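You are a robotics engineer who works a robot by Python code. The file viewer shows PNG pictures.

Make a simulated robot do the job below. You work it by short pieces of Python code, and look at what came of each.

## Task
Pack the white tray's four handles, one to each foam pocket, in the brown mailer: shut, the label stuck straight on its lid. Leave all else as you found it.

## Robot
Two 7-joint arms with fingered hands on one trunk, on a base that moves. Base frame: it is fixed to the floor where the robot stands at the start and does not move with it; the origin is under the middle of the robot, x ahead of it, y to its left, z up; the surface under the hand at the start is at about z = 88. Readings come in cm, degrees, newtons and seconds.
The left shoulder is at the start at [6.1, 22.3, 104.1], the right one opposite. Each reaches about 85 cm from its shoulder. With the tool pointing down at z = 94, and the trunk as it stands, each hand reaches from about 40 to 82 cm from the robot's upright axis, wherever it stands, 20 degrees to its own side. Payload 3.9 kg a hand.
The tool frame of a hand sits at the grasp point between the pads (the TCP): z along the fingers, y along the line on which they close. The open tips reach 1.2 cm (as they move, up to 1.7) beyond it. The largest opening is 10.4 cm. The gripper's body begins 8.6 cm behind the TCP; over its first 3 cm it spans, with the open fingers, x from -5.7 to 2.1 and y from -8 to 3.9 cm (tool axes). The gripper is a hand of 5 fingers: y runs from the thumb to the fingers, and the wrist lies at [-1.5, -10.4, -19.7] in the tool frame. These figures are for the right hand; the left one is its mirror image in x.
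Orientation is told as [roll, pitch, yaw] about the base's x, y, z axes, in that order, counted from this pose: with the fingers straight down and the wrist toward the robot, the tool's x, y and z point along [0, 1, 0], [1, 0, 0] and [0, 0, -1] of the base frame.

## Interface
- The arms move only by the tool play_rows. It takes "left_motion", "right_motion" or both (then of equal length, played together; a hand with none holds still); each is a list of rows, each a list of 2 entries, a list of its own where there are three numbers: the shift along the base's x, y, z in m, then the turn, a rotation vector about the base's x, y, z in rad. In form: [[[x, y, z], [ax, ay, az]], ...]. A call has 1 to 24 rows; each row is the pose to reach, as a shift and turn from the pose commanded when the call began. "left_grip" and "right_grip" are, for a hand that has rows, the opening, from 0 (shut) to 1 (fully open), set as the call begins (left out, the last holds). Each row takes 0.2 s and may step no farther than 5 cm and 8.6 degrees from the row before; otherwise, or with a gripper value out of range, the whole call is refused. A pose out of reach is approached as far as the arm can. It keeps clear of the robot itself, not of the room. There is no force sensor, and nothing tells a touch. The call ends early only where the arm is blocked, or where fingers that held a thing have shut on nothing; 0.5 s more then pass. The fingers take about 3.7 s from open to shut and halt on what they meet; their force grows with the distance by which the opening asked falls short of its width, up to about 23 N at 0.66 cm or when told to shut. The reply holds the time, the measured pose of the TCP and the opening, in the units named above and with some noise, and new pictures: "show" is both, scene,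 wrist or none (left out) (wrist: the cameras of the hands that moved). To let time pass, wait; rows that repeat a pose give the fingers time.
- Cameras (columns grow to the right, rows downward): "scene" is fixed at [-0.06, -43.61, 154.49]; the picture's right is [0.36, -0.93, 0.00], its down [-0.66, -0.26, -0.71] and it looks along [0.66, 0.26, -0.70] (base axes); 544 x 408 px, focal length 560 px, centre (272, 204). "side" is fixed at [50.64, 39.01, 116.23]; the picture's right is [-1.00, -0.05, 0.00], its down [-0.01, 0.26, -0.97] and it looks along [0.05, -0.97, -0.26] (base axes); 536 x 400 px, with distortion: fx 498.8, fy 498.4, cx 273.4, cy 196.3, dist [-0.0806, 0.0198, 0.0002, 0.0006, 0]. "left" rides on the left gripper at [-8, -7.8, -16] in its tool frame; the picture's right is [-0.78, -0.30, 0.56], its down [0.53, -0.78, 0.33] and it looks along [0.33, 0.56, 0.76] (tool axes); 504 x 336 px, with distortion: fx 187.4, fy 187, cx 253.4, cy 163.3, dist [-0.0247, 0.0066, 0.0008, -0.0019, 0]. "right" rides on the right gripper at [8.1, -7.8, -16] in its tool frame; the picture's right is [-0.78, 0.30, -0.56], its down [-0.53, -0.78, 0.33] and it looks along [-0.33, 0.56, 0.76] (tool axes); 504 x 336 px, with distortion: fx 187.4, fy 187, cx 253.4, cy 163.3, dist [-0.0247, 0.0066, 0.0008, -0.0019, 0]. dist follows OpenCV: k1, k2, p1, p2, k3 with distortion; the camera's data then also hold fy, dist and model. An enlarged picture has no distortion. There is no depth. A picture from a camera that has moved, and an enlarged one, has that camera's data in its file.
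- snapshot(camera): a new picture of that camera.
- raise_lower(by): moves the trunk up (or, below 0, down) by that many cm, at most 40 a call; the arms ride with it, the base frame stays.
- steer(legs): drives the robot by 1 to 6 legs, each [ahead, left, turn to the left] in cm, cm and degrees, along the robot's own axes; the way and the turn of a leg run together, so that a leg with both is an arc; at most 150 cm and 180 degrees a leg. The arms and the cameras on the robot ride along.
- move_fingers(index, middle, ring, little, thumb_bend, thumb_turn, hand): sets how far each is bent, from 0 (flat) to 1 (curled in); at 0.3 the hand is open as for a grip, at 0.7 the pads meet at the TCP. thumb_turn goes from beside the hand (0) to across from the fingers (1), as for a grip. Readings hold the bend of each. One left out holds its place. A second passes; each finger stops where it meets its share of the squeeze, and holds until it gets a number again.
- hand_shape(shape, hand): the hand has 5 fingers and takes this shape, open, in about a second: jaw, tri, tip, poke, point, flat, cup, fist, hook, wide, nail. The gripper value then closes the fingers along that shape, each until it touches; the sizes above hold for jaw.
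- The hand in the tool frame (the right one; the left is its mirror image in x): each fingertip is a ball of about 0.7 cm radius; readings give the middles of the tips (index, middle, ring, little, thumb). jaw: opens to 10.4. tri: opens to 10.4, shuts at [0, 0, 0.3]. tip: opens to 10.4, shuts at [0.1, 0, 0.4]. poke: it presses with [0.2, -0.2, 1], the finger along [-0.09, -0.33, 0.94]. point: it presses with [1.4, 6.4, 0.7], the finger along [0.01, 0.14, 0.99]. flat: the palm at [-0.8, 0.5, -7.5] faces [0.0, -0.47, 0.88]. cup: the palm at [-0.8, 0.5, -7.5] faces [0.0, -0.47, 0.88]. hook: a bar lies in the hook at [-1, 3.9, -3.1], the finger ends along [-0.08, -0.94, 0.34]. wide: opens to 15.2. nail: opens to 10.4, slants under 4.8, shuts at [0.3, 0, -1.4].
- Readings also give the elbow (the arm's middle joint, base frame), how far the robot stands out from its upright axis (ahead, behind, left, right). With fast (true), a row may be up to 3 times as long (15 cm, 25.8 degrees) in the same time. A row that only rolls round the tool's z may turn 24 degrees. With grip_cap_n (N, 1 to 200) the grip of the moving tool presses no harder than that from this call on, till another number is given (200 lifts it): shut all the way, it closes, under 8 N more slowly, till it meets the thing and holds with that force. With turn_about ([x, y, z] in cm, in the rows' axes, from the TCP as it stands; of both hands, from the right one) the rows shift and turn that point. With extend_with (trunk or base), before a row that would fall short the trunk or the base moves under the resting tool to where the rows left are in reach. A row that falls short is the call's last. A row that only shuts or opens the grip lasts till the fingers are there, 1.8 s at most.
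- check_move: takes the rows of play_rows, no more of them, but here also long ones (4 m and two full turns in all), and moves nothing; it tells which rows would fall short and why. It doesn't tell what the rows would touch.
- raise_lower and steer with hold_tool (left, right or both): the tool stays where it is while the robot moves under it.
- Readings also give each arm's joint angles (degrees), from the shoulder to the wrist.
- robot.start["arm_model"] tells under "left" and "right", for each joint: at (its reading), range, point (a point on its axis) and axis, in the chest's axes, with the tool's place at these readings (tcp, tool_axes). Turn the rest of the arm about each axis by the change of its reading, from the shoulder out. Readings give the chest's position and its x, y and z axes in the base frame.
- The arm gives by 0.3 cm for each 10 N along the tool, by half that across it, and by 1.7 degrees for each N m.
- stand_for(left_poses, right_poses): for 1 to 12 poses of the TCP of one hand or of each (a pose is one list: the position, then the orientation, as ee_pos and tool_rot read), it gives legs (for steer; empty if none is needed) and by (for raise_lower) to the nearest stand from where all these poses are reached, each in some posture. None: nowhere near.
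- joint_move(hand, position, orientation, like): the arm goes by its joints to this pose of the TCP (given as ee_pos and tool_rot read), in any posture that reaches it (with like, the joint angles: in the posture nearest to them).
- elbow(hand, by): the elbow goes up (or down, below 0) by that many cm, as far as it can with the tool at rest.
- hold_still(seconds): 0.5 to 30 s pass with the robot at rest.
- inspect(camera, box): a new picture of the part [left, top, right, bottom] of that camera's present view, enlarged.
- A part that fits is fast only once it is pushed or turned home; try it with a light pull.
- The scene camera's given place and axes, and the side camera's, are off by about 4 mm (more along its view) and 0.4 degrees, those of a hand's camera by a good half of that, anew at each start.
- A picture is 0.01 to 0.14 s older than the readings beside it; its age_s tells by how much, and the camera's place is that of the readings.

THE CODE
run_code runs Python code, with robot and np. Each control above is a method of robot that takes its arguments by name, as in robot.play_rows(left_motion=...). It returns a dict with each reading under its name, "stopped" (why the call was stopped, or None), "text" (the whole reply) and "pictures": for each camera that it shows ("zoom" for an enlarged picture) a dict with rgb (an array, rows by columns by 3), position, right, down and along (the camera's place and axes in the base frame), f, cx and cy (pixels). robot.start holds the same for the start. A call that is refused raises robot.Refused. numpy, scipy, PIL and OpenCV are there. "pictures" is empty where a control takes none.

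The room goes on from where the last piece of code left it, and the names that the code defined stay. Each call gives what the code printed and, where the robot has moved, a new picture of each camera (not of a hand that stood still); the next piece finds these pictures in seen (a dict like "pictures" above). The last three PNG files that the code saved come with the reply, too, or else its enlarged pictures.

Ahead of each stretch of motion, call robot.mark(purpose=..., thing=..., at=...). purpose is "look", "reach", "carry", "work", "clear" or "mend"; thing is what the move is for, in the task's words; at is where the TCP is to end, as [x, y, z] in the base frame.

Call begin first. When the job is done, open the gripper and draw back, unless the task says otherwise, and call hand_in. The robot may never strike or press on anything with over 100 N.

Request:
begin()

```text
The code runs in /workdir/runs/start0.
time_s: 0.0
left_ee_pos: [49.67, -8.62, 100.71]
left_tool_rot: [0.1, -0.1, 0.1]
left_opening: 10.39
left_shape: jaw
left_bend: [0.3, 0.3, 0.3, 0.3, 0.3, 0.97]
left_fingertips: [[-0.55, 5.77, 0.27], [1.11, 5.91, 0.38], [2.76, 6.01, 0.02], [4.25, 5.71, -1.91], [-0.02, -5.9, 0.16]]
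left_joint angles: [101.3, -1.9, -60.5, 91.1, 50.1, -115.2, 73.9]
left_elbow: [38.73, 19.61, 105.65]
right_ee_pos: [31.86, -47.12, 105.28]
right_tool_rot: [0.1, 0.1, 0.0]
right_opening: 10.36
right_shape: jaw
right_bend: [0.3, 0.3, 0.3, 0.3, 0.3, 0.97]
right_fingertips: [[0.63, 5.81, 0.34], [-1.14, 5.93, 0.35], [-2.77, 5.89, 0.01], [-4.29, 5.61, -1.95], [-0.06, -5.91, 0.16]]
right_joint angles: [62.0, 128.0, -30.4, 116.1, 120.5, -65.7, 4.1]
right_elbow: [-8.03, -48.88, 117.58]
trunk travel left (down, up): [-16.7, 22.5]
robot x, y, heading: [0.23, -0.17, 0.1]
stands out: [57.2, 42.7, 28.3, 56.1]
chest position: [2.24, -0.21, 104.81]
chest axes: [[0.9837, 0.0004, -0.18], [0.0, 1.0, 0.0024], [0.18, -0.0023, 0.9837]]
at 0 s; pictures: scene, right, left, side
```

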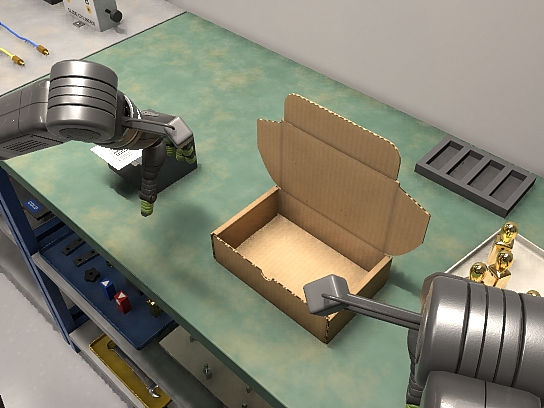

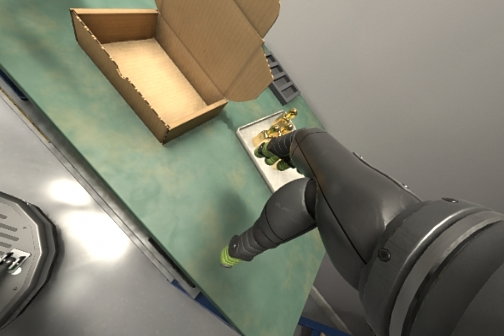

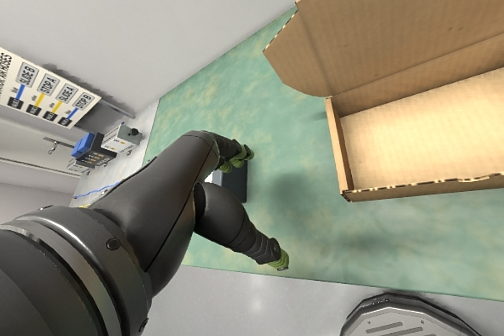

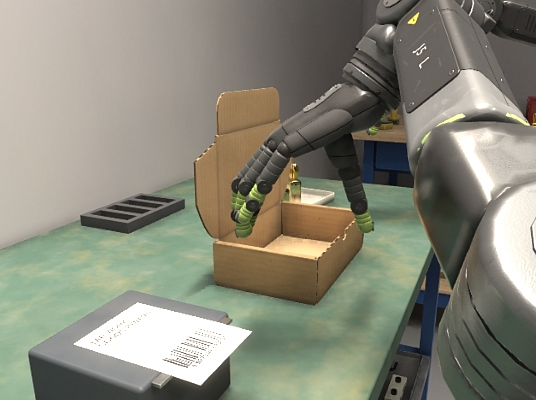

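```python
import numpy as np, cv2, json
from PIL import Image
print(robot.start.keys())
for k,v in robot.start['pictures'].items():
    print(k,{a:(b if a!='rgb' else b.shape) for a,b in v.items()})
print(robot.start['arm_model'])
r=robot.inspect(camera='scene',box=[190,80,450,350]); Z1=r['pictures']['zoom']; print({a:(b if a!='rgb' else b.shape) for a,b in Z1.items()})
r=robot.inspect(camera='scene',box=[400,120,544,230]); Z2=r['pictures']['zoom']
r=robot.inspect(camera='scene',box=[430,210,544,310]); Z3=r['pictures']['zoom']
print(r['text'])
```

```text
dict_keys(['stopped', 'text', 'time_s', 'left_ee_pos', 'left_tool_rot', 'left_opening', 'left_shape', 'left_bend', 'left_fingertips', 'left_joint angles', 'left_elbow', 'right_ee_pos', 'right_tool_rot', 'right_opening', 'right_shape', 'right_bend', 'right_fingertips', 'right_joint angles', 'right_elbow', 'trunk travel left (down, up)', 'robot x, y, heading', 'stands out', 'chest position', 'chest axes', 'pictures', 'arm_model'])
scene {'position': array([-6.0000e-02, -4.3610e+01,  1.5449e+02]), 'right': array([ 0.364 , -0.9314,  0.    ]), 'down': array([-0.6551, -0.2561, -0.7108]), 'along': array([ 0.6621,  0.2588, -0.7034]), 'f': 560.5, 'cx': 272.0, 'cy': 204.0, 'age_s': 0.1, 'rgb': (408, 544, 3)}
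right {'position': array([ 24.14, -38.9 , 121.23]), 'right': array([ 0.2977, -0.7767,  0.5551]), 'down': array([-0.7772, -0.5349, -0.3315]), 'along': array([ 0.5544, -0.3327, -0.7629]), 'f': 187.4, 'cx': 253.4, 'cy': 163.3, 'fy': 187.0, 'dist': array([-0.0247,  0.0066,  0.0008, -0.0019,  0.    ]), 'model': 'radial', 'age_s': 0.024, 'rgb': (336, 504, 3)}
left {'position': array([ 41.78, -16.58, 116.7 ]), 'right': array([-0.2964, -0.7755, -0.5575]), 'down': array([-0.7771,  0.5351, -0.3314]), 'along': array([ 0.5553,  0.3349, -0.7612]), 'f': 187.4, 'cx': 253.4, 'cy': 163.3, 'fy': 187.0, 'dist': array([-0.0247,  0.0066,  0.0008, -0.0019,  0.    ]), 'model': 'radial', 'age_s': 0.032, 'rgb': (336, 504, 3)}
side {'position': array([ 50.64,  39.01, 116.23]), 'right': array([-0.9989, -0.0476,  0.    ]), 'down': array([-0.0122,  0.2559, -0.9666]), 'along': array([ 0.0461, -0.9655, -0.2562]), 'f': 498.8, 'cx': 273.4, 'cy': 196.3, 'fy': 498.4, 'dist': array([-0.0806,  0.0198,  0.0002,  0.0006,  0.    ]), 'model': 'radial', 'age_s': 0.098, 'rgb': (400, 536, 3)}
{'left': {'at': [101.29, -1.91, -60.47, 91.07, 50.12, -115.2, 73.92], 'range': [[-66.0, 170.0], [-23.0, 147.0], [-147.0, 147.0], [2.0, 144.0], [-164.0, 164.0], [-115.0, 115.0], [-172.0, 172.0]], 'point': [[3.92, 15.6, 0.02], [3.93, 22.55, 0.0], [13.56, 22.23, 1.93], [35.78, 19.73, 7.39], [36.34, 11.23, 12.41], [33.39, -6.61, 22.19], [37.43, -6.63, 18.47]], 'axis': [[-0.0004, -1.0, 0.0023], [-0.1964, 0.0024, 0.9805], [-0.98, 0.0333, -0.1963], [0.1546, -0.4947, -0.8552], [0.1438, 0.8677, -0.4759], [-0.651, -0.2793, -0.7059], [-0.7356, 0.0027, 0.6774]], 'slides': [False, False, False, False, False, False, False], 'tcp': [47.21, -8.18, 4.67], 'tool_axes': [[0.0004, 1.0, -0.0036], [0.9837, 0.0003, 0.1798], [0.1798, -0.0036, -0.9837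]]}, 'right': {'at': [61.97, 128.03, -30.36, 116.11, 120.46, -65.67, 4.14], 'range': [[-66.0, 170.0], [-23.0, 147.0], [-147.0, 147.0], [2.0, 144.0], [-164.0, 164.0], [-115.0, 115.0], [-172.0, 172.0]], 'point': [[3.91, -15.11, 0.09], [3.91, -22.06, 0.1], [-1.44, -29.79, 2.96], [-12.41, -48.45, 10.79], [-3.84, -49.48, 15.58], [15.06, -48.1, 23.58], [19.1, -48.11, 19.86]], 'axis': [[-0.0004, -1.0, 0.0023], [-0.4693, -0.0019, -0.883], [-0.5444, -0.7867, 0.291], [-0.3627, 0.5336, 0.764], [0.9187, 0.0675, 0.3891], [0.0494, -0.9972, 0.0563], [0.7355, -0.0018, -0.6776]], 'slides': [False, False, False, False, False, False, False], 'tcp': [28.87, -46.65, 6.05], 'tool_axes': [[-0.0005, 1.0, -0.0032], [0.9837, 0.0011, 0.1796], [0.1796, -0.0031, -0.9837]]}}
{'position': array([-6.0000e-02, -4.3610e+01,  1.5449e+02]), 'right': array([ 0.364 , -0.9314,  0.    ]), 'down': array([-0.6551, -0.2561, -0.7108]), 'along': array([ 0.6621,  0.2588, -0.7034]), 'f': 847.0, 'cx': 199.5, 'cy': 187.4, 'age_s': 0.1, 'rgb': (408, 544, 3)}
4.08 times; it has an f, cx and cy of its own
at 0 s; pictures: 002_zoom.png, 003_zoom.png, 004_zoom.png
```

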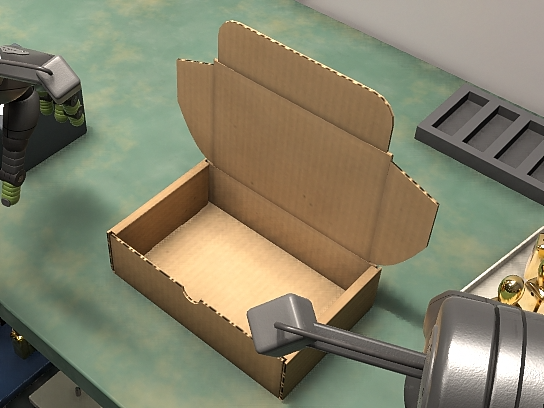

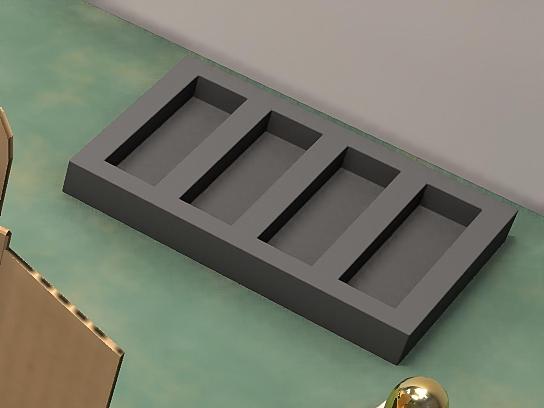

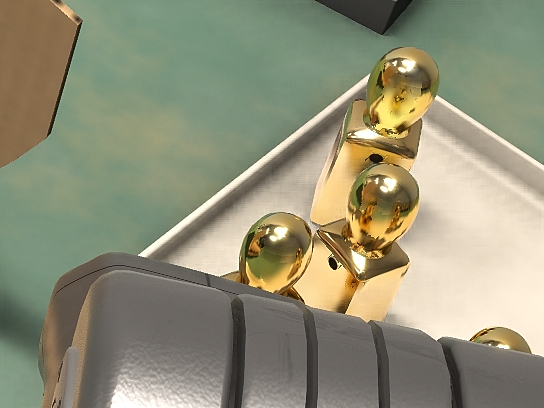

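```python
S0={k:v for k,v in robot.start['pictures'].items()}
r=robot.inspect(camera='side',box=[170,80,380,310]); Z4=r['pictures']['zoom']
r=robot.inspect(camera='side',box=[20,270,270,400]); Z5=r['pictures']['zoom']
r=robot.inspect(camera='right',box=[225,85,325,165]); Z6=r['pictures']['zoom']
```

```text
at 0 s; pictures: 005_zoom.png, 006_zoom.png, 007_zoom.png
```

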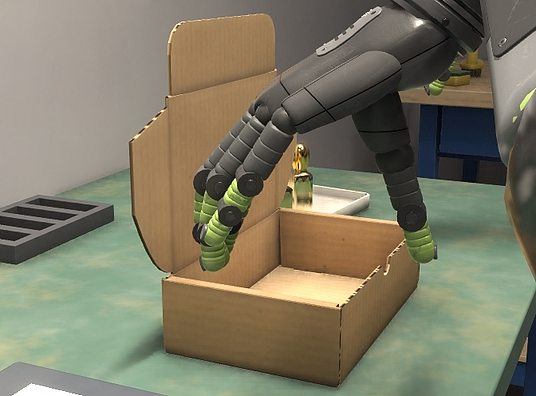

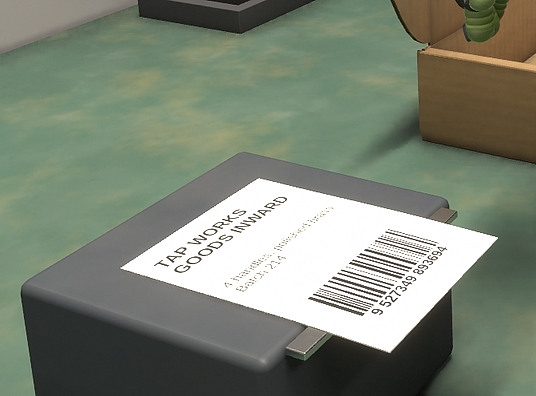

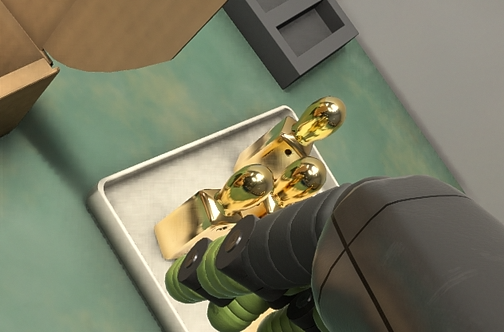

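```python
r=robot.inspect(camera='side',box=[70,170,200,250]); Z7=r['pictures']['zoom']
r=robot.inspect(camera='side',box=[265,150,355,220]); Z8=r['pictures']['zoom']
r=robot.inspect(camera='scene',box=[80,120,210,220]); Z9=r['pictures']['zoom']
```

```text
at 0 s; pictures: 008_zoom.png, 009_zoom.png, 010_zoom.png
```

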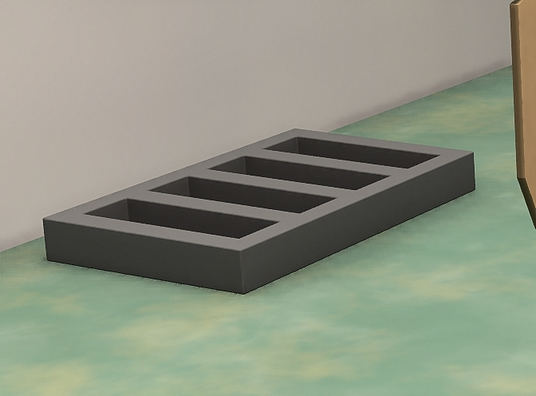

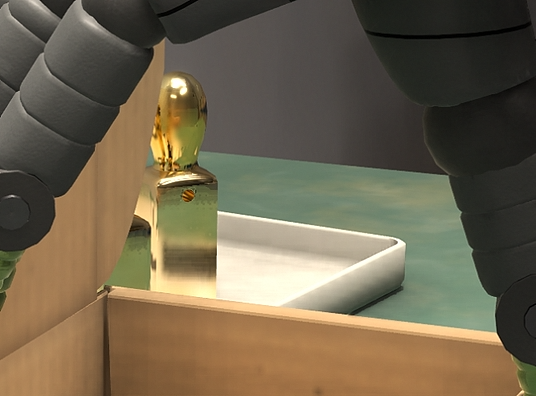

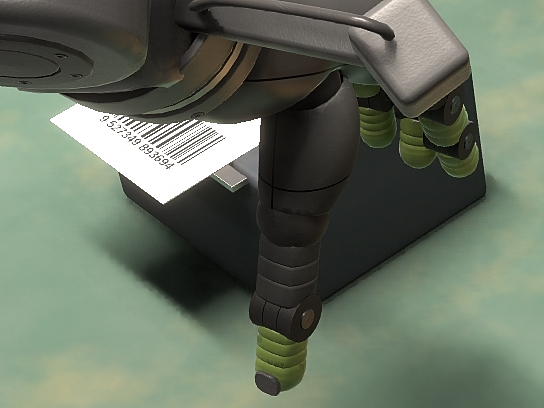

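```python
r=robot.inspect(camera='right',box=[60,0,290,155]); Z10=r['pictures']['zoom']
r=robot.inspect(camera='left',box=[250,0,504,210]); Z11=r['pictures']['zoom']
r=robot.inspect(camera='left',box=[315,140,405,210]); Z12=r['pictures']['zoom']
```

```text
at 0 s; pictures: 011_zoom.png, 012_zoom.png, 013_zoom.png
```

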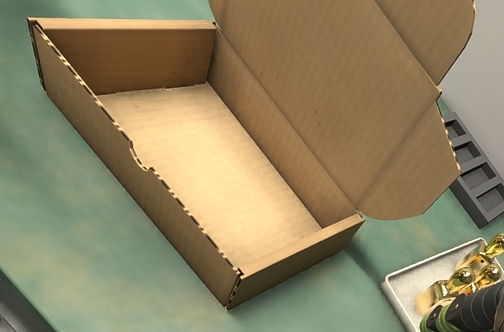

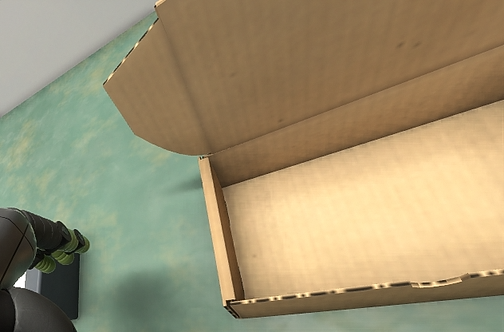

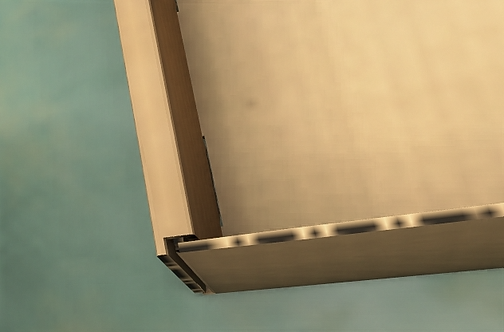

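```python
def ray(c,u,v):
    fy=c.get('fy',c['f'])
    if 'dist' in c and c['dist'] is not None:
        K=np.array([[c['f'],0,c['cx']],[0,fy,c['cy']],[0,0,1.]])
        x,y=cv2.undistortPoints(np.array([[[u,v]]],float),K,np.array(c['dist'],float))[0,0]
    else:
        x=(u-c['cx'])/c['f']; y=(v-c['cy'])/fy
    d=np.array(c['along'])+x*np.array(c['right'])+y*np.array(c['down'])
    return np.array(c['position'],float),d/np.linalg.norm(d)
def onz(c,u,v,z):
    o,d=ray(c,u,v); return o+d*(z-o[2])/d[2]
def tri(*obs):
    A=np.zeros((3,3));b=np.zeros(3);R=[]
    for c,u,v in obs:
        o,d=ray(c,u,v);M=np.eye(3)-np.outer(d,d);A+=M;b+=M@o;R.append((o,M))
    p=np.linalg.solve(A,b)
    return np.round(p,2),[round(float(np.linalg.norm(M@(p-o))),2) for o,M in R]
def proj(c,P):
    P=np.atleast_2d(np.array(P,float))-np.array(c['position'])
    X=np.stack([P@c['right'],P@c['down'],P@c['along']],1)
    fy=c.get('fy',c['f'])
    K=np.array([[c['f'],0,c['cx']],[0,fy,c['cy']],[0,0,1.]])
    d=np.array(c['dist'],float) if c.get('dist') is not None else np.zeros(5)
    return cv2.projectPoints(X,np.zeros(3),np.zeros(3),K,d)[0][:,0]
np.set_printoptions(precision=2,suppress=True,linewidth=150)
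print('box FL top',tri((Z1,108,232),(Z4,341,307),(Z10,28,19),(Z11,225,306)))
print('box FL bot',tri((Z1,112,272),(Z4,339,386),(Z10,44,91)))
print('box BL top',tri((Z1,206,160),(Z4,163,278),(Z11,200,157)))
print('box FR top',tri((Z1,285,362),(Z10,241,277)))
print('box FR bot',tri((Z1,282,399),(Z10,227,311)))
print('box BR top',tri((Z1,381,267),(Z10,364,219)))
print('box BL inner floor',tri((Z1,209,202),(Z10,207,82),(Z11,223,187)))
print('lid top L',tri((Z1,216,62),(Z4,167,97)))
print('lid top R',tri((Z1,391,154),(Z4,277,70),(Z10,440,92)))
print('wing R tip',tri((Z1,438,204),(Z10,461,172)))
print('wing R 2',tri((Z1,427,246),(Z10,424,213)))
print('wing L tip',tri((Z1,177,60),(Z4,130,141),(Z11,104,84)))
print('wing L 2',tri((Z1,178,101),(Z4,133,216),(Z11,134,134)))
print('foam top FL',tri((Z2,69,161),(Z7,241,250)))
print('foam bot FL',tri((Z2,63,191),(Z7,243,293)))
print('foam top BL',tri((Z2,189,54),(Z7,43,218)))
print('foam top FR',tri((Z2,409,336),(Z7,474,152)))
print('foam bot FR',tri((Z2,399,365),(Z7,475,190)))
print('foam top BR',tri((Z2,518,210),(Z7,297,128)))
print('label near R',tri((Z9,163,204),(Z5,498,237)))
print('label near L',tri((Z9,50,120),(Z5,390,352)))
print('knob1',tri((Z3,403,85),(Z6,325,114)))
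print('knob2',tri((Z3,384,200),(Z6,305,175)))
print('knob3',tri((Z3,277,248),(Z6,253,184),(Z8,180,105)))
```

```text
box FL top (array([ 47.91, -15.48,  94.18]), [0.08, 0.17, 0.11, 0.19])
box FL bot (array([ 47.99, -15.48,  88.27]), [0.22, 0.09, 0.13])
box BL top (array([ 60.9 , -20.6 ,  94.08]), [0.08, 0.31, 0.28])
box FR top (array([ 41.52, -35.31,  91.8 ]), [0.04, 0.04])
box FR bot (array([ 40.21, -35.69,  88.03]), [0.06, 0.06])
box BR top (array([ 54.57, -40.78,  92.48]), [0.0, 0.0])
box BL inner floor (array([ 59.9 , -21.33,  88.89]), [0.09, 0.08, 0.07])
lid top L (array([ 60.48, -21.65, 107.52]), [0.23, 0.23])
lid top R (array([ 53.28, -39.57, 107.62]), [0.07, 0.13, 0.2])
wing R tip (array([ 52.01, -44.16, 104.84]), [0.04, 0.04])
wing R 2 (array([ 51.87, -44.24,  99.84]), [0.04, 0.04])
wing L tip (array([ 62.24, -17.06, 105.08]), [0.16, 0.35, 0.32])
wing L 2 (array([ 62.26, -16.97,  99.9 ]), [0.08, 0.29, 0.26])
foam top FL (array([ 79.14, -39.85,  90.26]), [0.05, 0.05])
foam bot FL (array([ 79.21, -39.9 ,  88.34]), [0.06, 0.06])
foam top BL (array([ 89.36, -43.86,  90.33]), [0.01, 0.01])
foam top FR (array([ 72.86, -55.87,  90.27]), [0.04, 0.04])
foam bot FR (array([ 72.96, -55.97,  88.32]), [0.01, 0.01])
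foam top BR (array([ 82.96, -59.81,  90.39]), [0.01, 0.01])
label near R (array([53.9 ,  3.7 , 95.57]), [0.19, 0.19])
label near L (array([56.7 , 10.83, 95.55]), [0.19, 0.19])
knob1 (array([ 63.28, -55.5 ,  95.07]), [0.08, 0.08])
knob2 (array([ 57.65, -55.37,  95.  ]), [0.06, 0.06])
knob3 (array([ 51.31, -51.45,  97.7 ]), [0.5, 0.42, 0.27])
at 0 s; pictures: none, as the robot has not moved
```

```python
A0=np.radians(-21.5); U=np.array([np.cos(A0),np.sin(A0),0]); V=np.array([-np.sin(A0),np.cos(A0),0]); EZ=np.array([0,0,1.])
T=np.stack([U,V,EZ],1)
def uv(p): return np.array(p,float)@T
def xy(q): return np.array(q,float)@T.T
for n,p in dict(FL=(69,161),BL=(189,54),BR=(518,210),FR=(409,336),p1a=(104,160),p1b=(198,75),p1c=(248,98),p1d=(154,186),p2a=(179,198),p2b=(271,110),p2c=(323,134),p2d=(231,225),p3a=(257,238),p3b=(347,146),p3c=(401,171),p3d=(311,266),p4a=(338,279),p4b=(427,183),p4c=(482,209),p4d=(395,308)).items():
    print(n,uv(onz(Z2,*p,90.3)))
# pocket depth
for top,bot in [((198,75),(194,96)),((271,110),(266,131)),((347,146),(341,167)),((427,183),(419,205))]:
    P=onz(Z2,*top,90.3)
    zs=np.arange(88,90.3,0.02); e=[np.linalg.norm(proj(Z2,[P[0],P[1],z])[0]-bot) for z in zs]; print('floor z',zs[np.argmin(e)],min(e))
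sc=S0['scene']
print('table edge',[uv(onz(sc,*p,88.2)) for p in [(10,163),(100,247),(200,333),(280,403)]])
print('table back',[uv(onz(sc,*p,88.2)) for p in [(187,12),(350,91),(540,178)]])
print('base',[onz(S0['left'],*p,z) for z in (20,30) for p in [(385,294),(440,305),(350,318)]])
print('base',[onz(S0['right'],*p,z) for z in (20,30) for p in [(57,235),(35,203),(50,280)]])
for n,p in dict(FL=[47.91,-15.48,94.18],BL=[60.9,-20.6,94.08],FRb=[40.21,-35.69,88.03],lidL=[60.48,-21.65,107.52],lidR=[53.28,-39.57,107.62],wL=[62.24,-17.06,105.08],wR=[52.01,-44.16,104.84],labR=[53.9,3.7,95.57],labL=[56.7,10.83,95.55]).items(): print(n,uv(p))
print('label far',uv(onz(Z5,121,268,95.56)),uv(onz(Z5,259,178,95.56)))
Za=robot.inspect(camera='scene',box=[200,205,290,273])['pictures']['zoom']
Zb=robot.inspect(camera='scene',box=[245,165,335,233])['pictures']['zoom']
Zc=robot.inspect(camera='scene',box=[345,225,435,293])['pictures']['zoom']
```

```text
FL [88.12 -8.12 90.3 ]
BL [99.28 -8.04 90.3 ]
BR [ 99.24 -25.22  90.3 ]
FR [ 88.17 -25.3   90.3 ]
p1a [89.31 -9.3  90.3 ]
p1b [98.08 -9.24 90.3 ]
p1c [ 98.14 -11.97  90.3 ]
p1d [ 89.28 -12.02  90.3 ]
p2a [ 89.33 -13.31  90.3 ]
p2b [ 98.07 -13.25  90.3 ]
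p2c [ 98.12 -15.98  90.3 ]
p2d [ 89.31 -16.02  90.3 ]
p3a [ 89.33 -17.34  90.3 ]
p3b [ 98.09 -17.25  90.3 ]
p3c [ 98.14 -19.99  90.3 ]
p3d [ 89.31 -20.04  90.3 ]
p4a [ 89.36 -21.33  90.3 ]
p4b [ 98.16 -21.28  90.3 ]
p4c [ 98.18 -23.97  90.3 ]
p4d [ 89.37 -24.05  90.3 ]
floor z 88.9999999999998 2.0590613232967456
floor z 89.0199999999998 1.815301746211306
floor z 89.0199999999998 1.6158772702777098
floor z 88.93999999999981 0.9249876384998684
table edge [array([40.46, 47.04, 88.2 ]), array([39.8 , 18.15, 88.2 ]), array([40.02, -4.85, 88.2 ]), array([ 40.05, -19.57,  88.2 ])]
table back [array([101.64,  68.73,  88.2 ]), array([101.12,  15.96,  88.2 ]), array([101.98, -25.26,  88.2 ])]
base [array([27.17, -5.59, 20.  ]), array([ 20.39, -19.29,  20.  ]), array([23.27, 10.72, 20.  ]), array([28.68, -6.73, 30.  ]), array([ 22.6 , -19.01,  30.  ]), array([25.18,  7.9 , 30.  ])]
base [array([ 19.76, -19.44,  20.  ]), array([26.54, -6.91, 20.  ]), array([  7.14, -27.16,  20.  ]), array([ 20.2 , -21.36,  30.  ]), array([ 26.3 , -10.07,  30.  ]), array([  8.82, -28.32,  30.  ])]
FL [50.25  3.16 94.18]
BL [64.21  3.15 94.08]
FRb [ 50.49 -18.47  88.03]
lidL [ 64.21   2.02 107.52]
lidR [ 64.08 -17.29 107.62]
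wL [ 64.16   6.94 105.08]
wR [ 64.58 -22.03 104.84]
labR [48.79 23.2  95.57]
labL [48.79 30.86 95.55]
label far [60.61 30.62 95.56] [60.63 22.88 95.56]
at 0 s; pictures: 014_zoom.png, 015_zoom.png, 016_zoom.png
```

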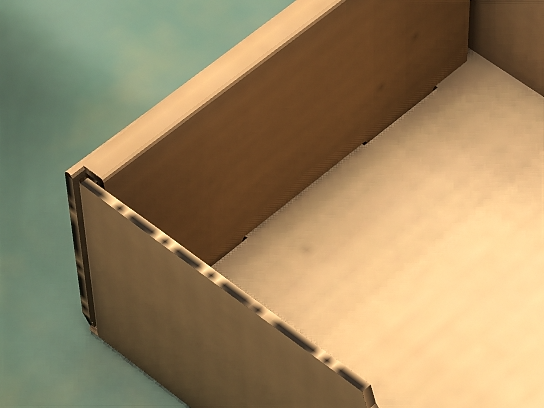

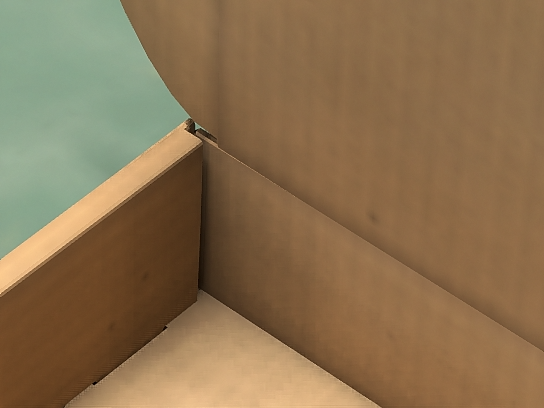

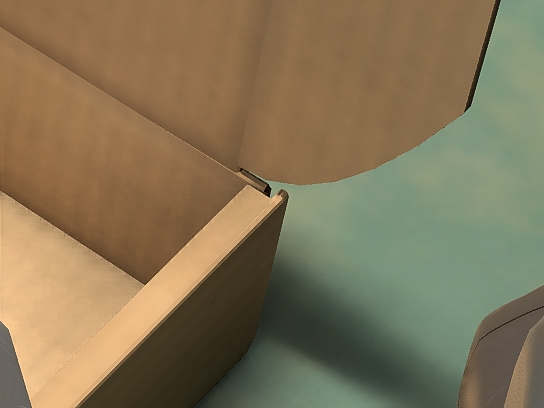

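```python
zt=94.15
print('FL outer',uv(onz(Za,67,172,zt)),'inner wall front',uv(onz(Za,104,180,zt)),'front wall top L',uv(onz(Za,86,181,zt-0.2)),uv(onz(Za,366,386,zt-0.2)))
print('BL outer',uv(onz(Zb,189,119,zt)),'inner',uv(onz(Zb,202,140,zt)),'floor',uv(onz(Zb,199,289,88.5)),'crease',uv(onz(Zb,218,145,zt)))
print('BR outer',uv(onz(Zc,288,194,zt)),'inner',uv(onz(Zc,247,184,zt)),uv(onz(Zc,30,400,zt)),'crease',uv(onz(Zc,239,168,zt)))
print('floor back',uv(onz(Zc,0,192,88.5)),uv(onz(Zc,145,283,88.5)))
print('FL bottom',uv(onz(Za,95,335,88.2)),'FR bottom',uv(onz(Z1,282,399,88.2)))
def save(c,name,s=2,pts=None):
    im=cv2.resize(c['rgb'],None,fx=s,fy=s,interpolation=cv2.INTER_CUBIC)
    if pts is not None:
        for p in proj(c,pts): cv2.circle(im,(int(round((p[0])*s)),int(round((p[1])*s))),2,(255,0,0),-1)
    Image.fromarray(im).save(name)
Zd=robot.inspect(camera='scene',box=[454,218,544,290])['pictures']['zoom']; save(Zd,'a.png')
Ze=robot.inspect(camera='right',box=[245,100,305,145])['pictures']['zoom']; save(Ze,'b.png')
Zf=robot.inspect(camera='side',box=[265,155,340,211])['pictures']['zoom']; save(Zf,'c.png')
```

```text
FL outer [50.1   3.22 94.15] inner wall front [50.53  2.38 94.15] front wall top L [50.33  2.81 93.95] [50.37 -6.52 93.95]
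BL outer [64.25  3.33 94.15] inner [63.89  2.53 94.15] floor [63.9   2.59 88.5 ] crease [64.03  2.09 94.15]
BR outer [ 64.33 -18.68  94.15] inner [ 63.93 -17.81  94.15] [ 55.54 -17.85  94.15] crease [ 64.21 -17.39  94.15]
floor back [ 63.93 -11.21  88.5 ] [ 64.05 -15.65  88.5 ]
FL bottom [50.15  2.9  88.2 ] FR bottom [ 50.43 -18.59  88.2 ]
at 0 s; pictures: a.png, b.png, c.png
```

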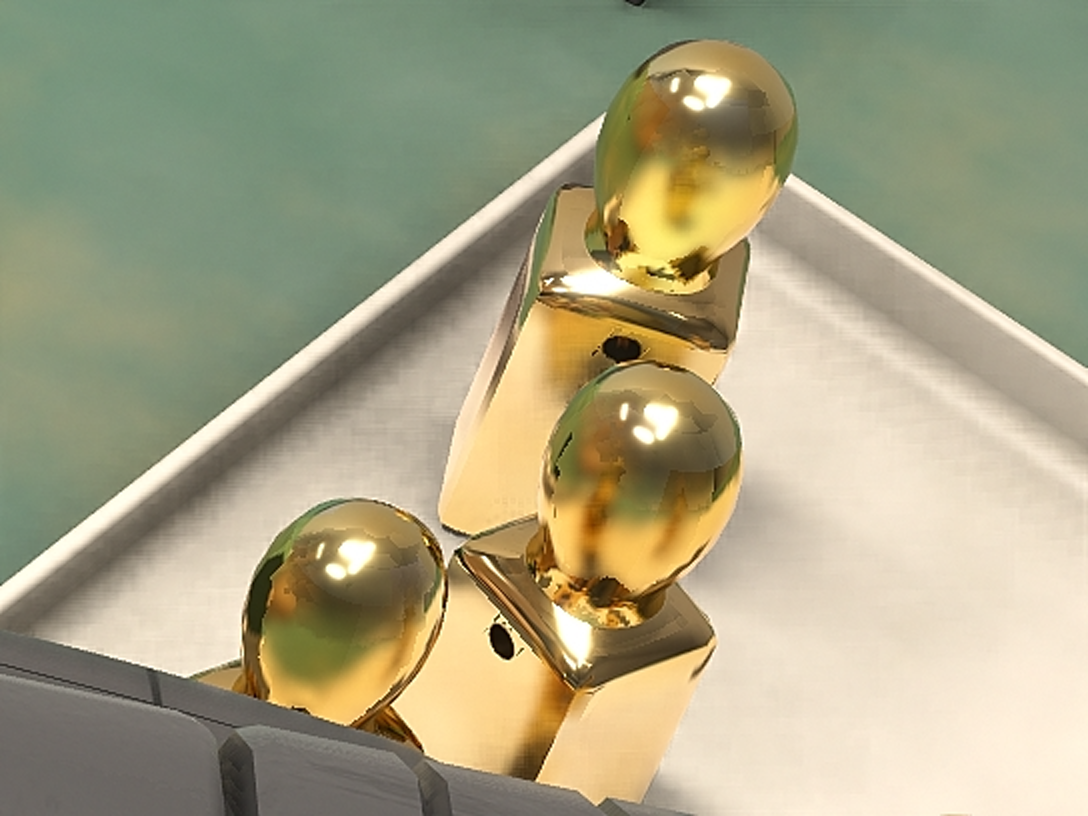

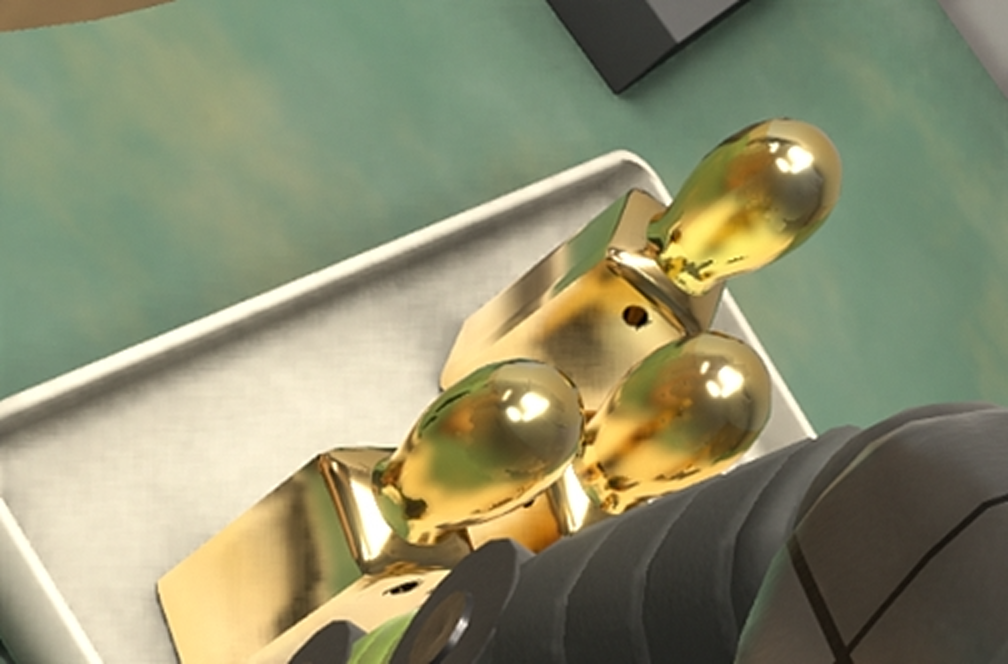

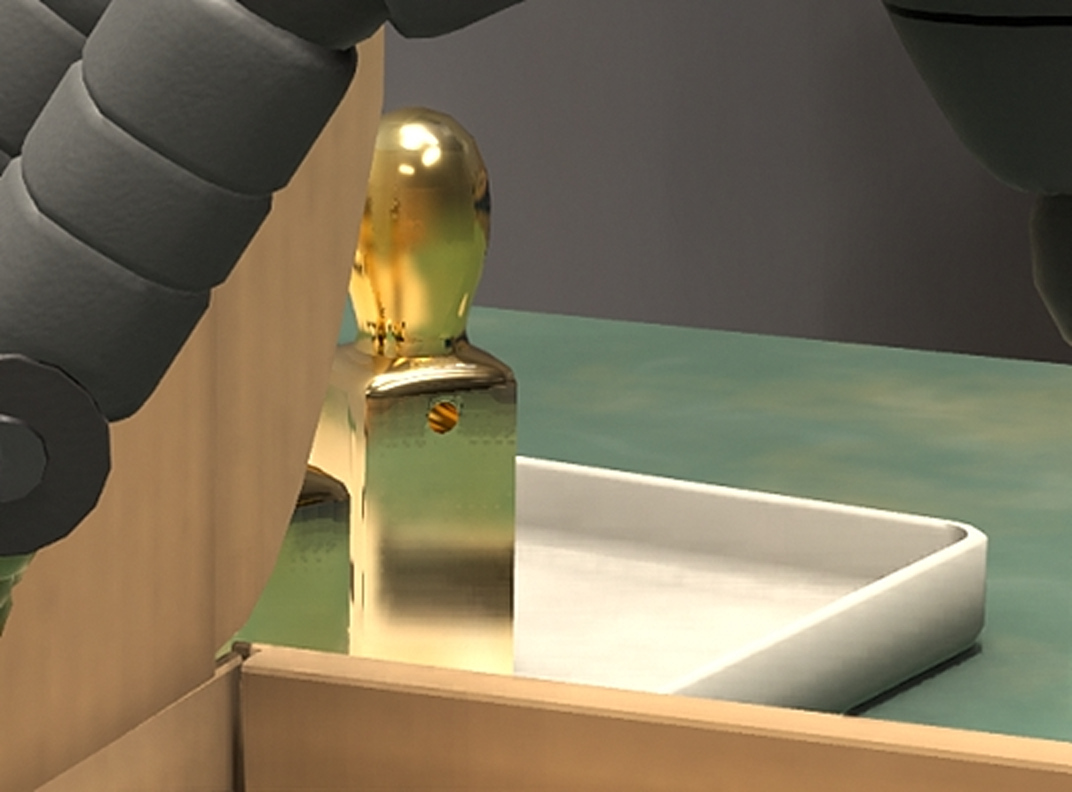

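```python
from scipy.spatial.transform import Rotation as Rot, Slerp
from scipy.optimize import least_squares
AM=robot.start['arm_model']
R0=np.array([[0,1,0],[1,0,0],[0,0,-1.]]).T
def rpy2R(r): return Rot.from_euler('xyz',r,degrees=True).as_matrix()@R0
def R2rpy(R): return Rot.from_matrix(R@R0.T).as_euler('xyz',degrees=True)
def rot(ax,deg): 
    ax=np.array(ax,float); return Rot.from_rotvec(ax/np.linalg.norm(ax)*np.radians(deg)).as_matrix()
def fk(h,q,full=False):
    m=AM[h]; R=np.eye(3); t=np.zeros(3); pts=[];axs=[]
    for i in range(7):
        a=np.array(m['axis'][i]); p=np.array(m['point'][i])
        pts.append(R@p+t); axs.append(R@a)
        Ri=rot(a,q[i]-m['at'][i]); t=R@(p-Ri@p)+t; R=R@Ri
    P=R@np.array(m['tcp'])+t; Rt=R@np.array(m['tool_axes']).T
    return (P,Rt,np.array(pts),np.array(axs)) if full else (P,Rt)
def chest(r): return np.array(r['chest position']),np.array(r['chest axes']).T
last=robot.start
cp,cR=chest(last)
for h in ('left','right'):
    P,Rt,pts,axs=fk(h,last[h+'_joint angles'],True)
    print(h,cp+cR@P,R2rpy(cR@Rt)); print(cp+pts@cR.T)
    P,Rt,pts,axs=fk(h,[0,0,0,0,0,0,0],True); print('zero',P,'\n',Rt,'\n',pts,'\n',axs)
def Rtool(yaw,tilt,lean=0):
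    # yaw about z (table frame), tilt about tool y (positive: right hand index side down), lean about the horizontal axis across the pinch
    R=rot(EZ,yaw-21.5)@R0
    return rot(R[:,0],lean)@rot(R[:,1],-tilt)@R
Rq=Rtool(90,35); print(T.T@Rq, R2rpy(Rq))
def pose(q,R): return list(map(float,np.r_[xy(q),R2rpy(R)]))
for tilt in (10,20,30):
    print(tilt,robot.stand_for(right_poses=[pose([93.7,-16.66,90.2],Rtool(90,tilt)),pose([57.2,-7.66,90.5],Rtool(90,tilt))])['text'])
print(robot.stand_for(right_poses=[pose([93.7,-16.66,90.2],Rtool(0,0)),pose([57.2,-7.66,90.5],Rtool(0,0))])['text'])
```

```text
left [ 49.52  -8.37 100.88] [-0.03 -0.03 -0.01]
[[  6.1   15.39 104.16]
 [  6.11  22.34 104.16]
 [ 15.93  22.02 104.32]
 [ 38.77  19.52 105.69]
 [ 40.22  11.01 110.5 ]
 [ 39.07  -6.86 120.6 ]
 [ 42.37  -6.87 116.22]]
zero [  0.43  20.87 -85.04] 
 [[ 0.   0.8 -0.6]
 [ 1.  -0.  -0. ]
 [-0.  -0.6 -0.8]] 
 [[  3.92  15.6    0.02]
 [  3.92  22.55  -0.  ]
 [  3.92  22.53  -9.83]
 [  5.94  22.48 -32.76]
 [  3.94  22.46 -42.44]
 [  3.95  22.42 -63.  ]
 [  3.95  22.4  -68.49]] 
 [[-0. -1.  0.]
 [ 1. -0.  0.]
 [-0.  0.  1.]
 [-0. -1.  0.]
 [-0.  0.  1.]
 [-0. -1.  0.]
 [-0.  0.  1.]]
right [ 31.72 -46.85 105.43] [0.01 0.05 0.1 ]
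[[  6.1  -15.32 104.16]
 [  6.1  -22.27 104.15]
 [  1.36 -30.01 107.9 ]
 [ -8.02 -48.7  117.52]
 [  1.27 -49.74 120.69]
 [ 21.3  -48.37 125.16]
 [ 24.6  -48.37 120.78]]
zero [  0.43 -20.78 -84.93] 
 [[ 0.   0.8 -0.6]
 [ 1.  -0.  -0. ]
 [-0.  -0.6 -0.8]] 
 [[  3.91 -15.11   0.09]
 [  3.9  -22.06   0.1 ]
 [  3.91 -22.08  -9.73]
 [  5.93 -22.15 -32.66]
 [  3.94 -22.17 -42.32]
 [  3.95 -22.23 -62.89]
 [  3.95 -22.24 -68.39]] 
 [[-0. -1.  0.]
 [-1.  0. -0.]
 [ 0. -0. -1.]
 [-0. -1.  0.]
 [ 0. -0. -1.]
 [-0. -1.  0.]
 [ 0. -0. -1.]]
[[-0.82  0.    0.57]
 [ 0.    1.   -0.  ]
 [-0.57 -0.   -0.82]] [-35.    0.   68.5]
10 legs: [[7.5, -15.0, 0.0], [0.0, 0.0, 15.0]]
by: -10.0
20 legs: [[7.5, -15.0, 0.0], [0.0, 0.0, 15.0]]
by: -10.0
30 legs: [[7.5, -7.5, 0.0], [0.0, 0.0, 15.0]]
by: -10.0
legs: [[7.5, -15.0, 0.0], [0.0, 0.0, 15.0]]
by: -10.0
at 0 s; pictures: scene, side
```

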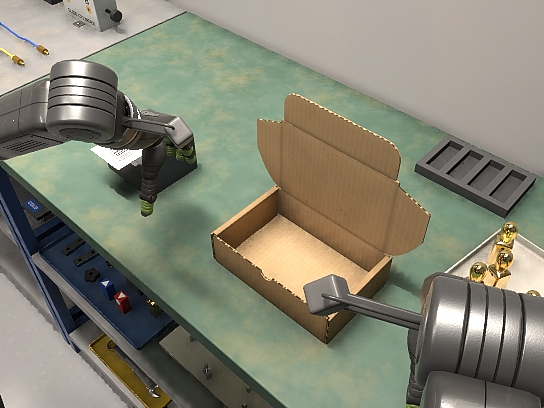

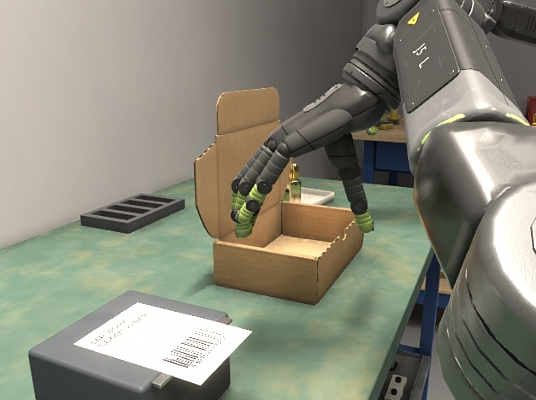

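```python
def cur(h,r=None):
    r=r or last
    return np.array(r[h+'_ee_pos'],float),rpy2R(r[h+'_tool_rot'])
def row(P0,Rr0,P,R): return [list(map(float,(P-P0)/100)),list(map(float,Rot.from_matrix(R@Rr0.T).as_rotvec()))]
P0,Rr=cur('right')
for x in (76,79,81,83,86,89,92,96,100,105):
    r=robot.check_move(right_motion=[row(P0,Rr,np.array([x,-22.,90]),R0)])
    print(x,r['text'])
print(r.keys())
Zg=robot.inspect(camera='scene',box=[0,150,300,408])['pictures']['zoom']; save(Zg,'a.png')
Zh=robot.inspect(camera='right',box=[0,60,340,336])['pictures']['zoom']; save(Zh,'b.png')
Zi=robot.inspect(camera='side',box=[340,200,536,400])['pictures']['zoom']; save(Zi,'c.png')
```

```text
76 every row is in reach
right fingertips at the last pose, as now bent (base frame): [[81.7, -21.3, 89.8], [81.8, -23.0, 89.7], [81.8, -24.7, 90.1], [81.6, -26.2, 92.0], [70.0, -21.9, 89.9]]
79 every row is in reach
right fingertips at the last pose, as now bent (base frame): [[84.7, -21.3, 89.8], [84.8, -23.0, 89.7], [84.8, -24.7, 90.1], [84.6, -26.2, 92.0], [73.0, -21.9, 89.9]]
81 right hand would fall short: row 1 (row 1: the arm is stretched; short by 1.8 cm and 0.0 degrees; the last pose is in reach with the trunk moved by -5.0 cm; with extend_with the robot looks for a place from which the rows are in reach)
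right fingertips at the last pose, as now bent (base frame): [[86.7, -21.3, 89.8], [86.8, -23.0, 89.7], [86.8, -24.7, 90.1], [86.6, -26.2, 92.0], [75.0, -21.9, 89.9]]
83 right hand would fall short: row 1 (row 1: the arm is stretched; short by 4.2 cm and 0.0 degrees; the last pose is in reach with the trunk moved by -15.0 cm; with extend_with the robot looks for a place from which the rows are in reach)
right fingertips at the last pose, as now bent (base frame): [[88.7, -21.3, 89.8], [88.8, -23.0, 89.7], [88.8, -24.7, 90.1], [88.6, -26.2, 92.0], [77.0, -21.9, 89.9]]
86 right hand would fall short: row 1 (row 1: the arm is stretched; short by 7.7 cm and 0.0 degrees; no clear posture reaches the last pose from here; it does with the base 10.0 cm ahead and 0.0 to the left and the trunk moved by -15.0; with extend_with the robot looks for a place from which the rows are in reach)
right fingertips at the last pose, as now bent (base frame): [[91.7, -21.3, 89.8], [91.8, -23.0, 89.7], [91.8, -24.7, 90.1], [91.6, -26.2, 92.0], [80.0, -21.9, 89.9]]
89 right hand would fall short: row 1 (row 1: the arm is stretched; short by 11.2 cm and 0.0 degrees; no clear posture reaches the last pose from here; it does with the base 20.0 cm ahead and 0.0 to the left; with extend_with the robot looks for a place from which the rows are in reach)
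right fingertips at the last pose, as now bent (base frame): [[94.7, -21.3, 89.8], [94.8, -23.0, 89.7], [94.8, -24.7, 90.1], [94.6, -26.2, 92.0], [83.0, -21.9, 89.9]]
92 right hand would fall short: row 1 (row 1: the arm is stretched; short by 14.8 cm and 0.0 degrees; no clear posture reaches the last pose from here; it does with the base 20.0 cm ahead and 0.0 to the left; with extend_with the robot looks for a place from which the rows are in reach)
right fingertips at the last pose, as now bent (base frame): [[97.7, -21.3, 89.8], [97.8, -23.0, 89.7], [97.8, -24.7, 90.1], [97.6, -26.2, 92.0], [86.0, -21.9, 89.9]]
96 right hand would fall short: row 1 (row 1: the arm is stretched; short by 19.3 cm and 0.0 degrees; no clear posture reaches the last pose from here; it does with the base 20.0 cm ahead and 0.0 to the left and the trunk moved by -15.0; with extend_with the robot looks for a place from which the rows are in reach)
right fingertips at the last pose, as now bent (base frame): [[101.7, -21.3, 89.8], [101.8, -23.0, 89.7], [101.8, -24.7, 90.1], [101.6, -26.2, 92.0], [90.0, -21.9, 89.9]]
100 right hand would fall short: row 1 (row 1: the arm is stretched; short by 23.6 cm and 0.0 degrees; no clear posture reaches the last pose from here; it does with the base 30.0 cm ahead and 0.0 to the left; with extend_with the robot looks for a place from which the rows are in reach)
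right fingertips at the last pose, as now bent (base frame): [[105.7, -21.3, 89.8], [105.8, -23.0, 89.7], [105.8, -24.7, 90.1], [105.6, -26.2, 92.0], [94.0, -21.9, 89.9]]
105 right hand would fall short: row 1 (row 1: the arm is stretched; short by 29.2 cm and 0.0 degrees; no clear posture reaches the last pose from here; it does with the base 30.0 cm ahead and 0.0 to the left; with extend_with the robot looks for a place from which the rows are in reach)
right fingertips at the last pose, as now bent (base frame): [[110.7, -21.3, 89.8], [110.8, -23.0, 89.7], [110.8, -24.7, 90.1], [110.6, -26.2, 92.0], [99.0, -21.9, 89.9]]
dict_keys(['stopped', 'text', 'right hand would fall short', 'right fingertips at the last pose, as now bent (base frame)', 'pictures'])
at 0 s; pictures: scene, side, a.png, b.png, c.png
```

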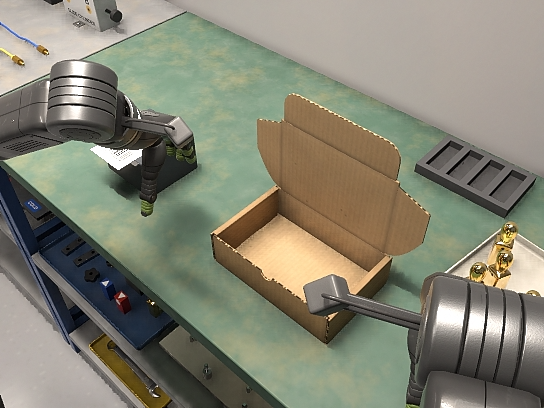

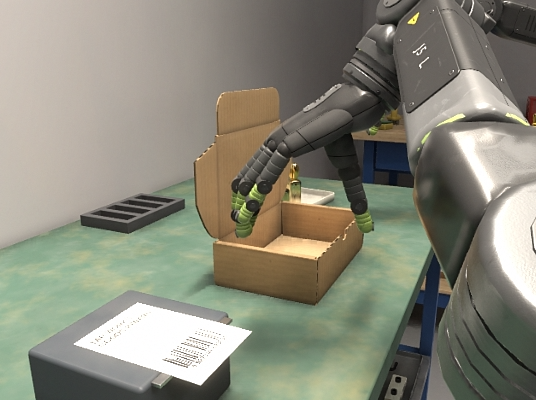

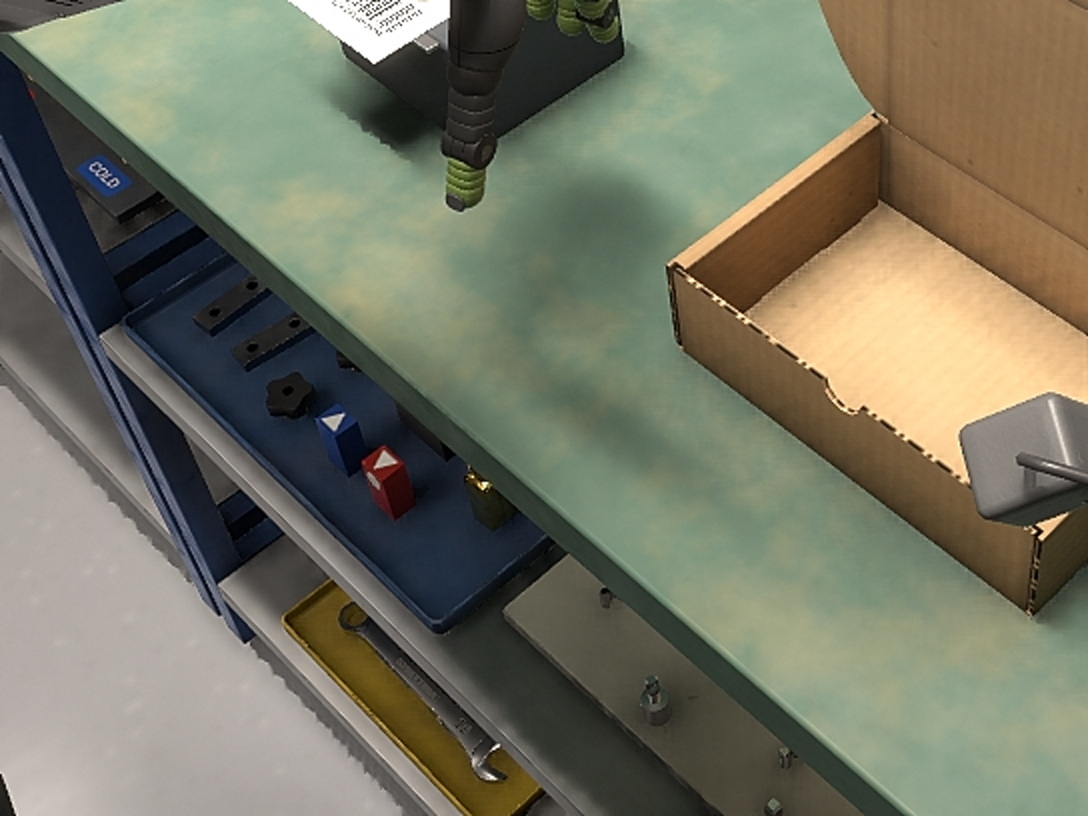

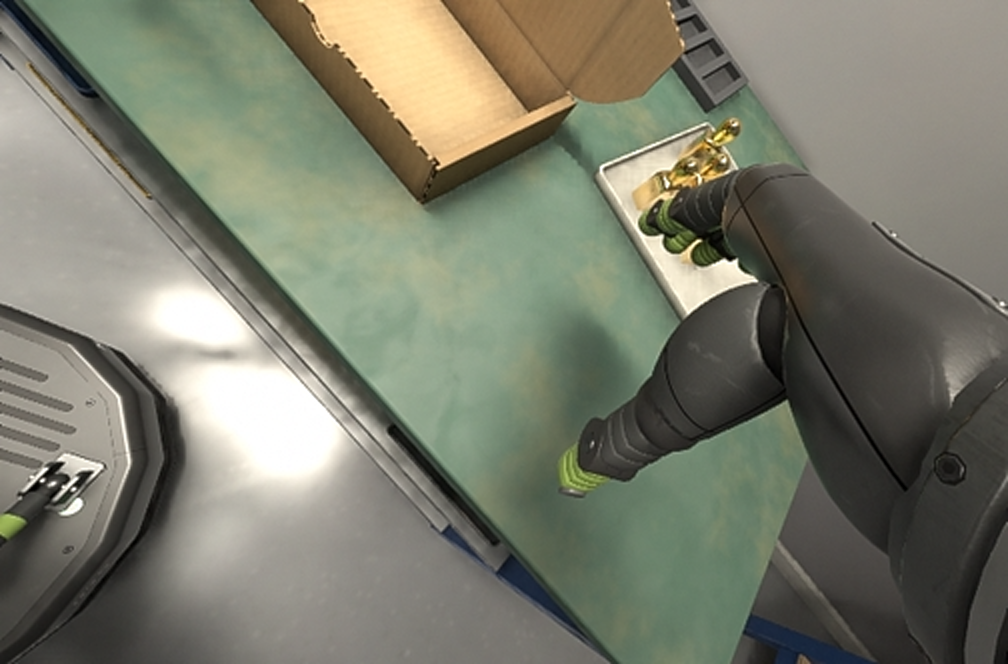

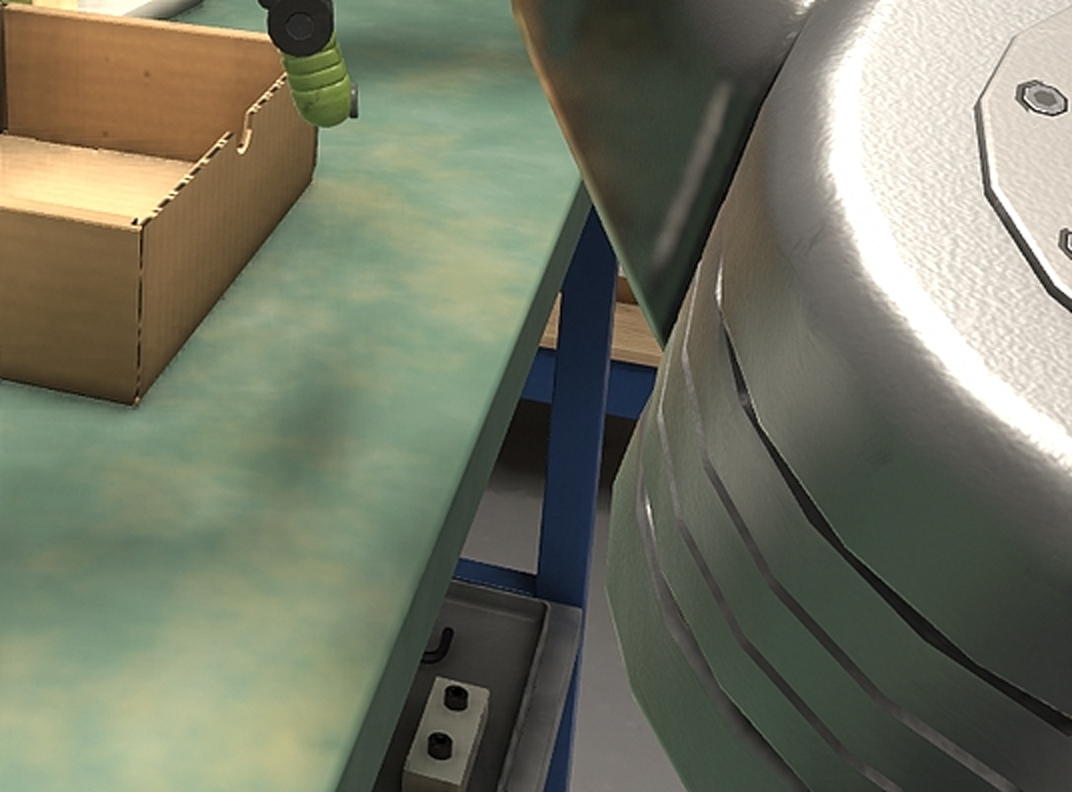

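```python
Zj=robot.inspect(camera='left',box=[320,270,504,336])['pictures']['zoom']; save(Zj,'a.png')
Zk=robot.inspect(camera='right',box=[0,180,130,336])['pictures']['zoom']; save(Zk,'b.png')
print('leg foot',uv(onz(Zg,243/2,642/2,0)))
for z in (10,15,20,25): print(z,uv(onz(Zg,219/2,584/2,z)),uv(onz(Zh,440/2,530/2,z)))
for z in (45,50,55,60): print(z,uv(onz(Zg,101/2,335/2,z)),uv(onz(Zh,492/2,570/2,z)),uv(onz(Zi,583/2,610/2,z)))
```

```text
leg foot [41.43 65.28  0.  ]
10 [41.7  65.33 10.  ] [ 41.34 -57.62  10.  ]
15 [40.8  61.67 15.  ] [ 41.13 -56.26  15.  ]
20 [39.91 58.   20.  ] [ 40.92 -54.9   20.  ]
25 [39.02 54.34 25.  ] [ 40.71 -53.54  25.  ]
45 [41.85 66.6  45.  ] [ 41.16 -57.93  45.  ] [ 41.54 -61.59  45.  ]
50 [40.67 61.71 50.  ] [ 40.87 -55.92  50.  ] [ 40.92 -53.41  50.  ]
55 [39.49 56.81 55.  ] [ 40.58 -53.92  55.  ] [ 40.31 -45.24  55.  ]
60 [38.3  51.92 60.  ] [ 40.29 -51.91  60.  ] [ 39.7  -37.06  60.  ]
at 0 s; pictures: a.png, b.png
```

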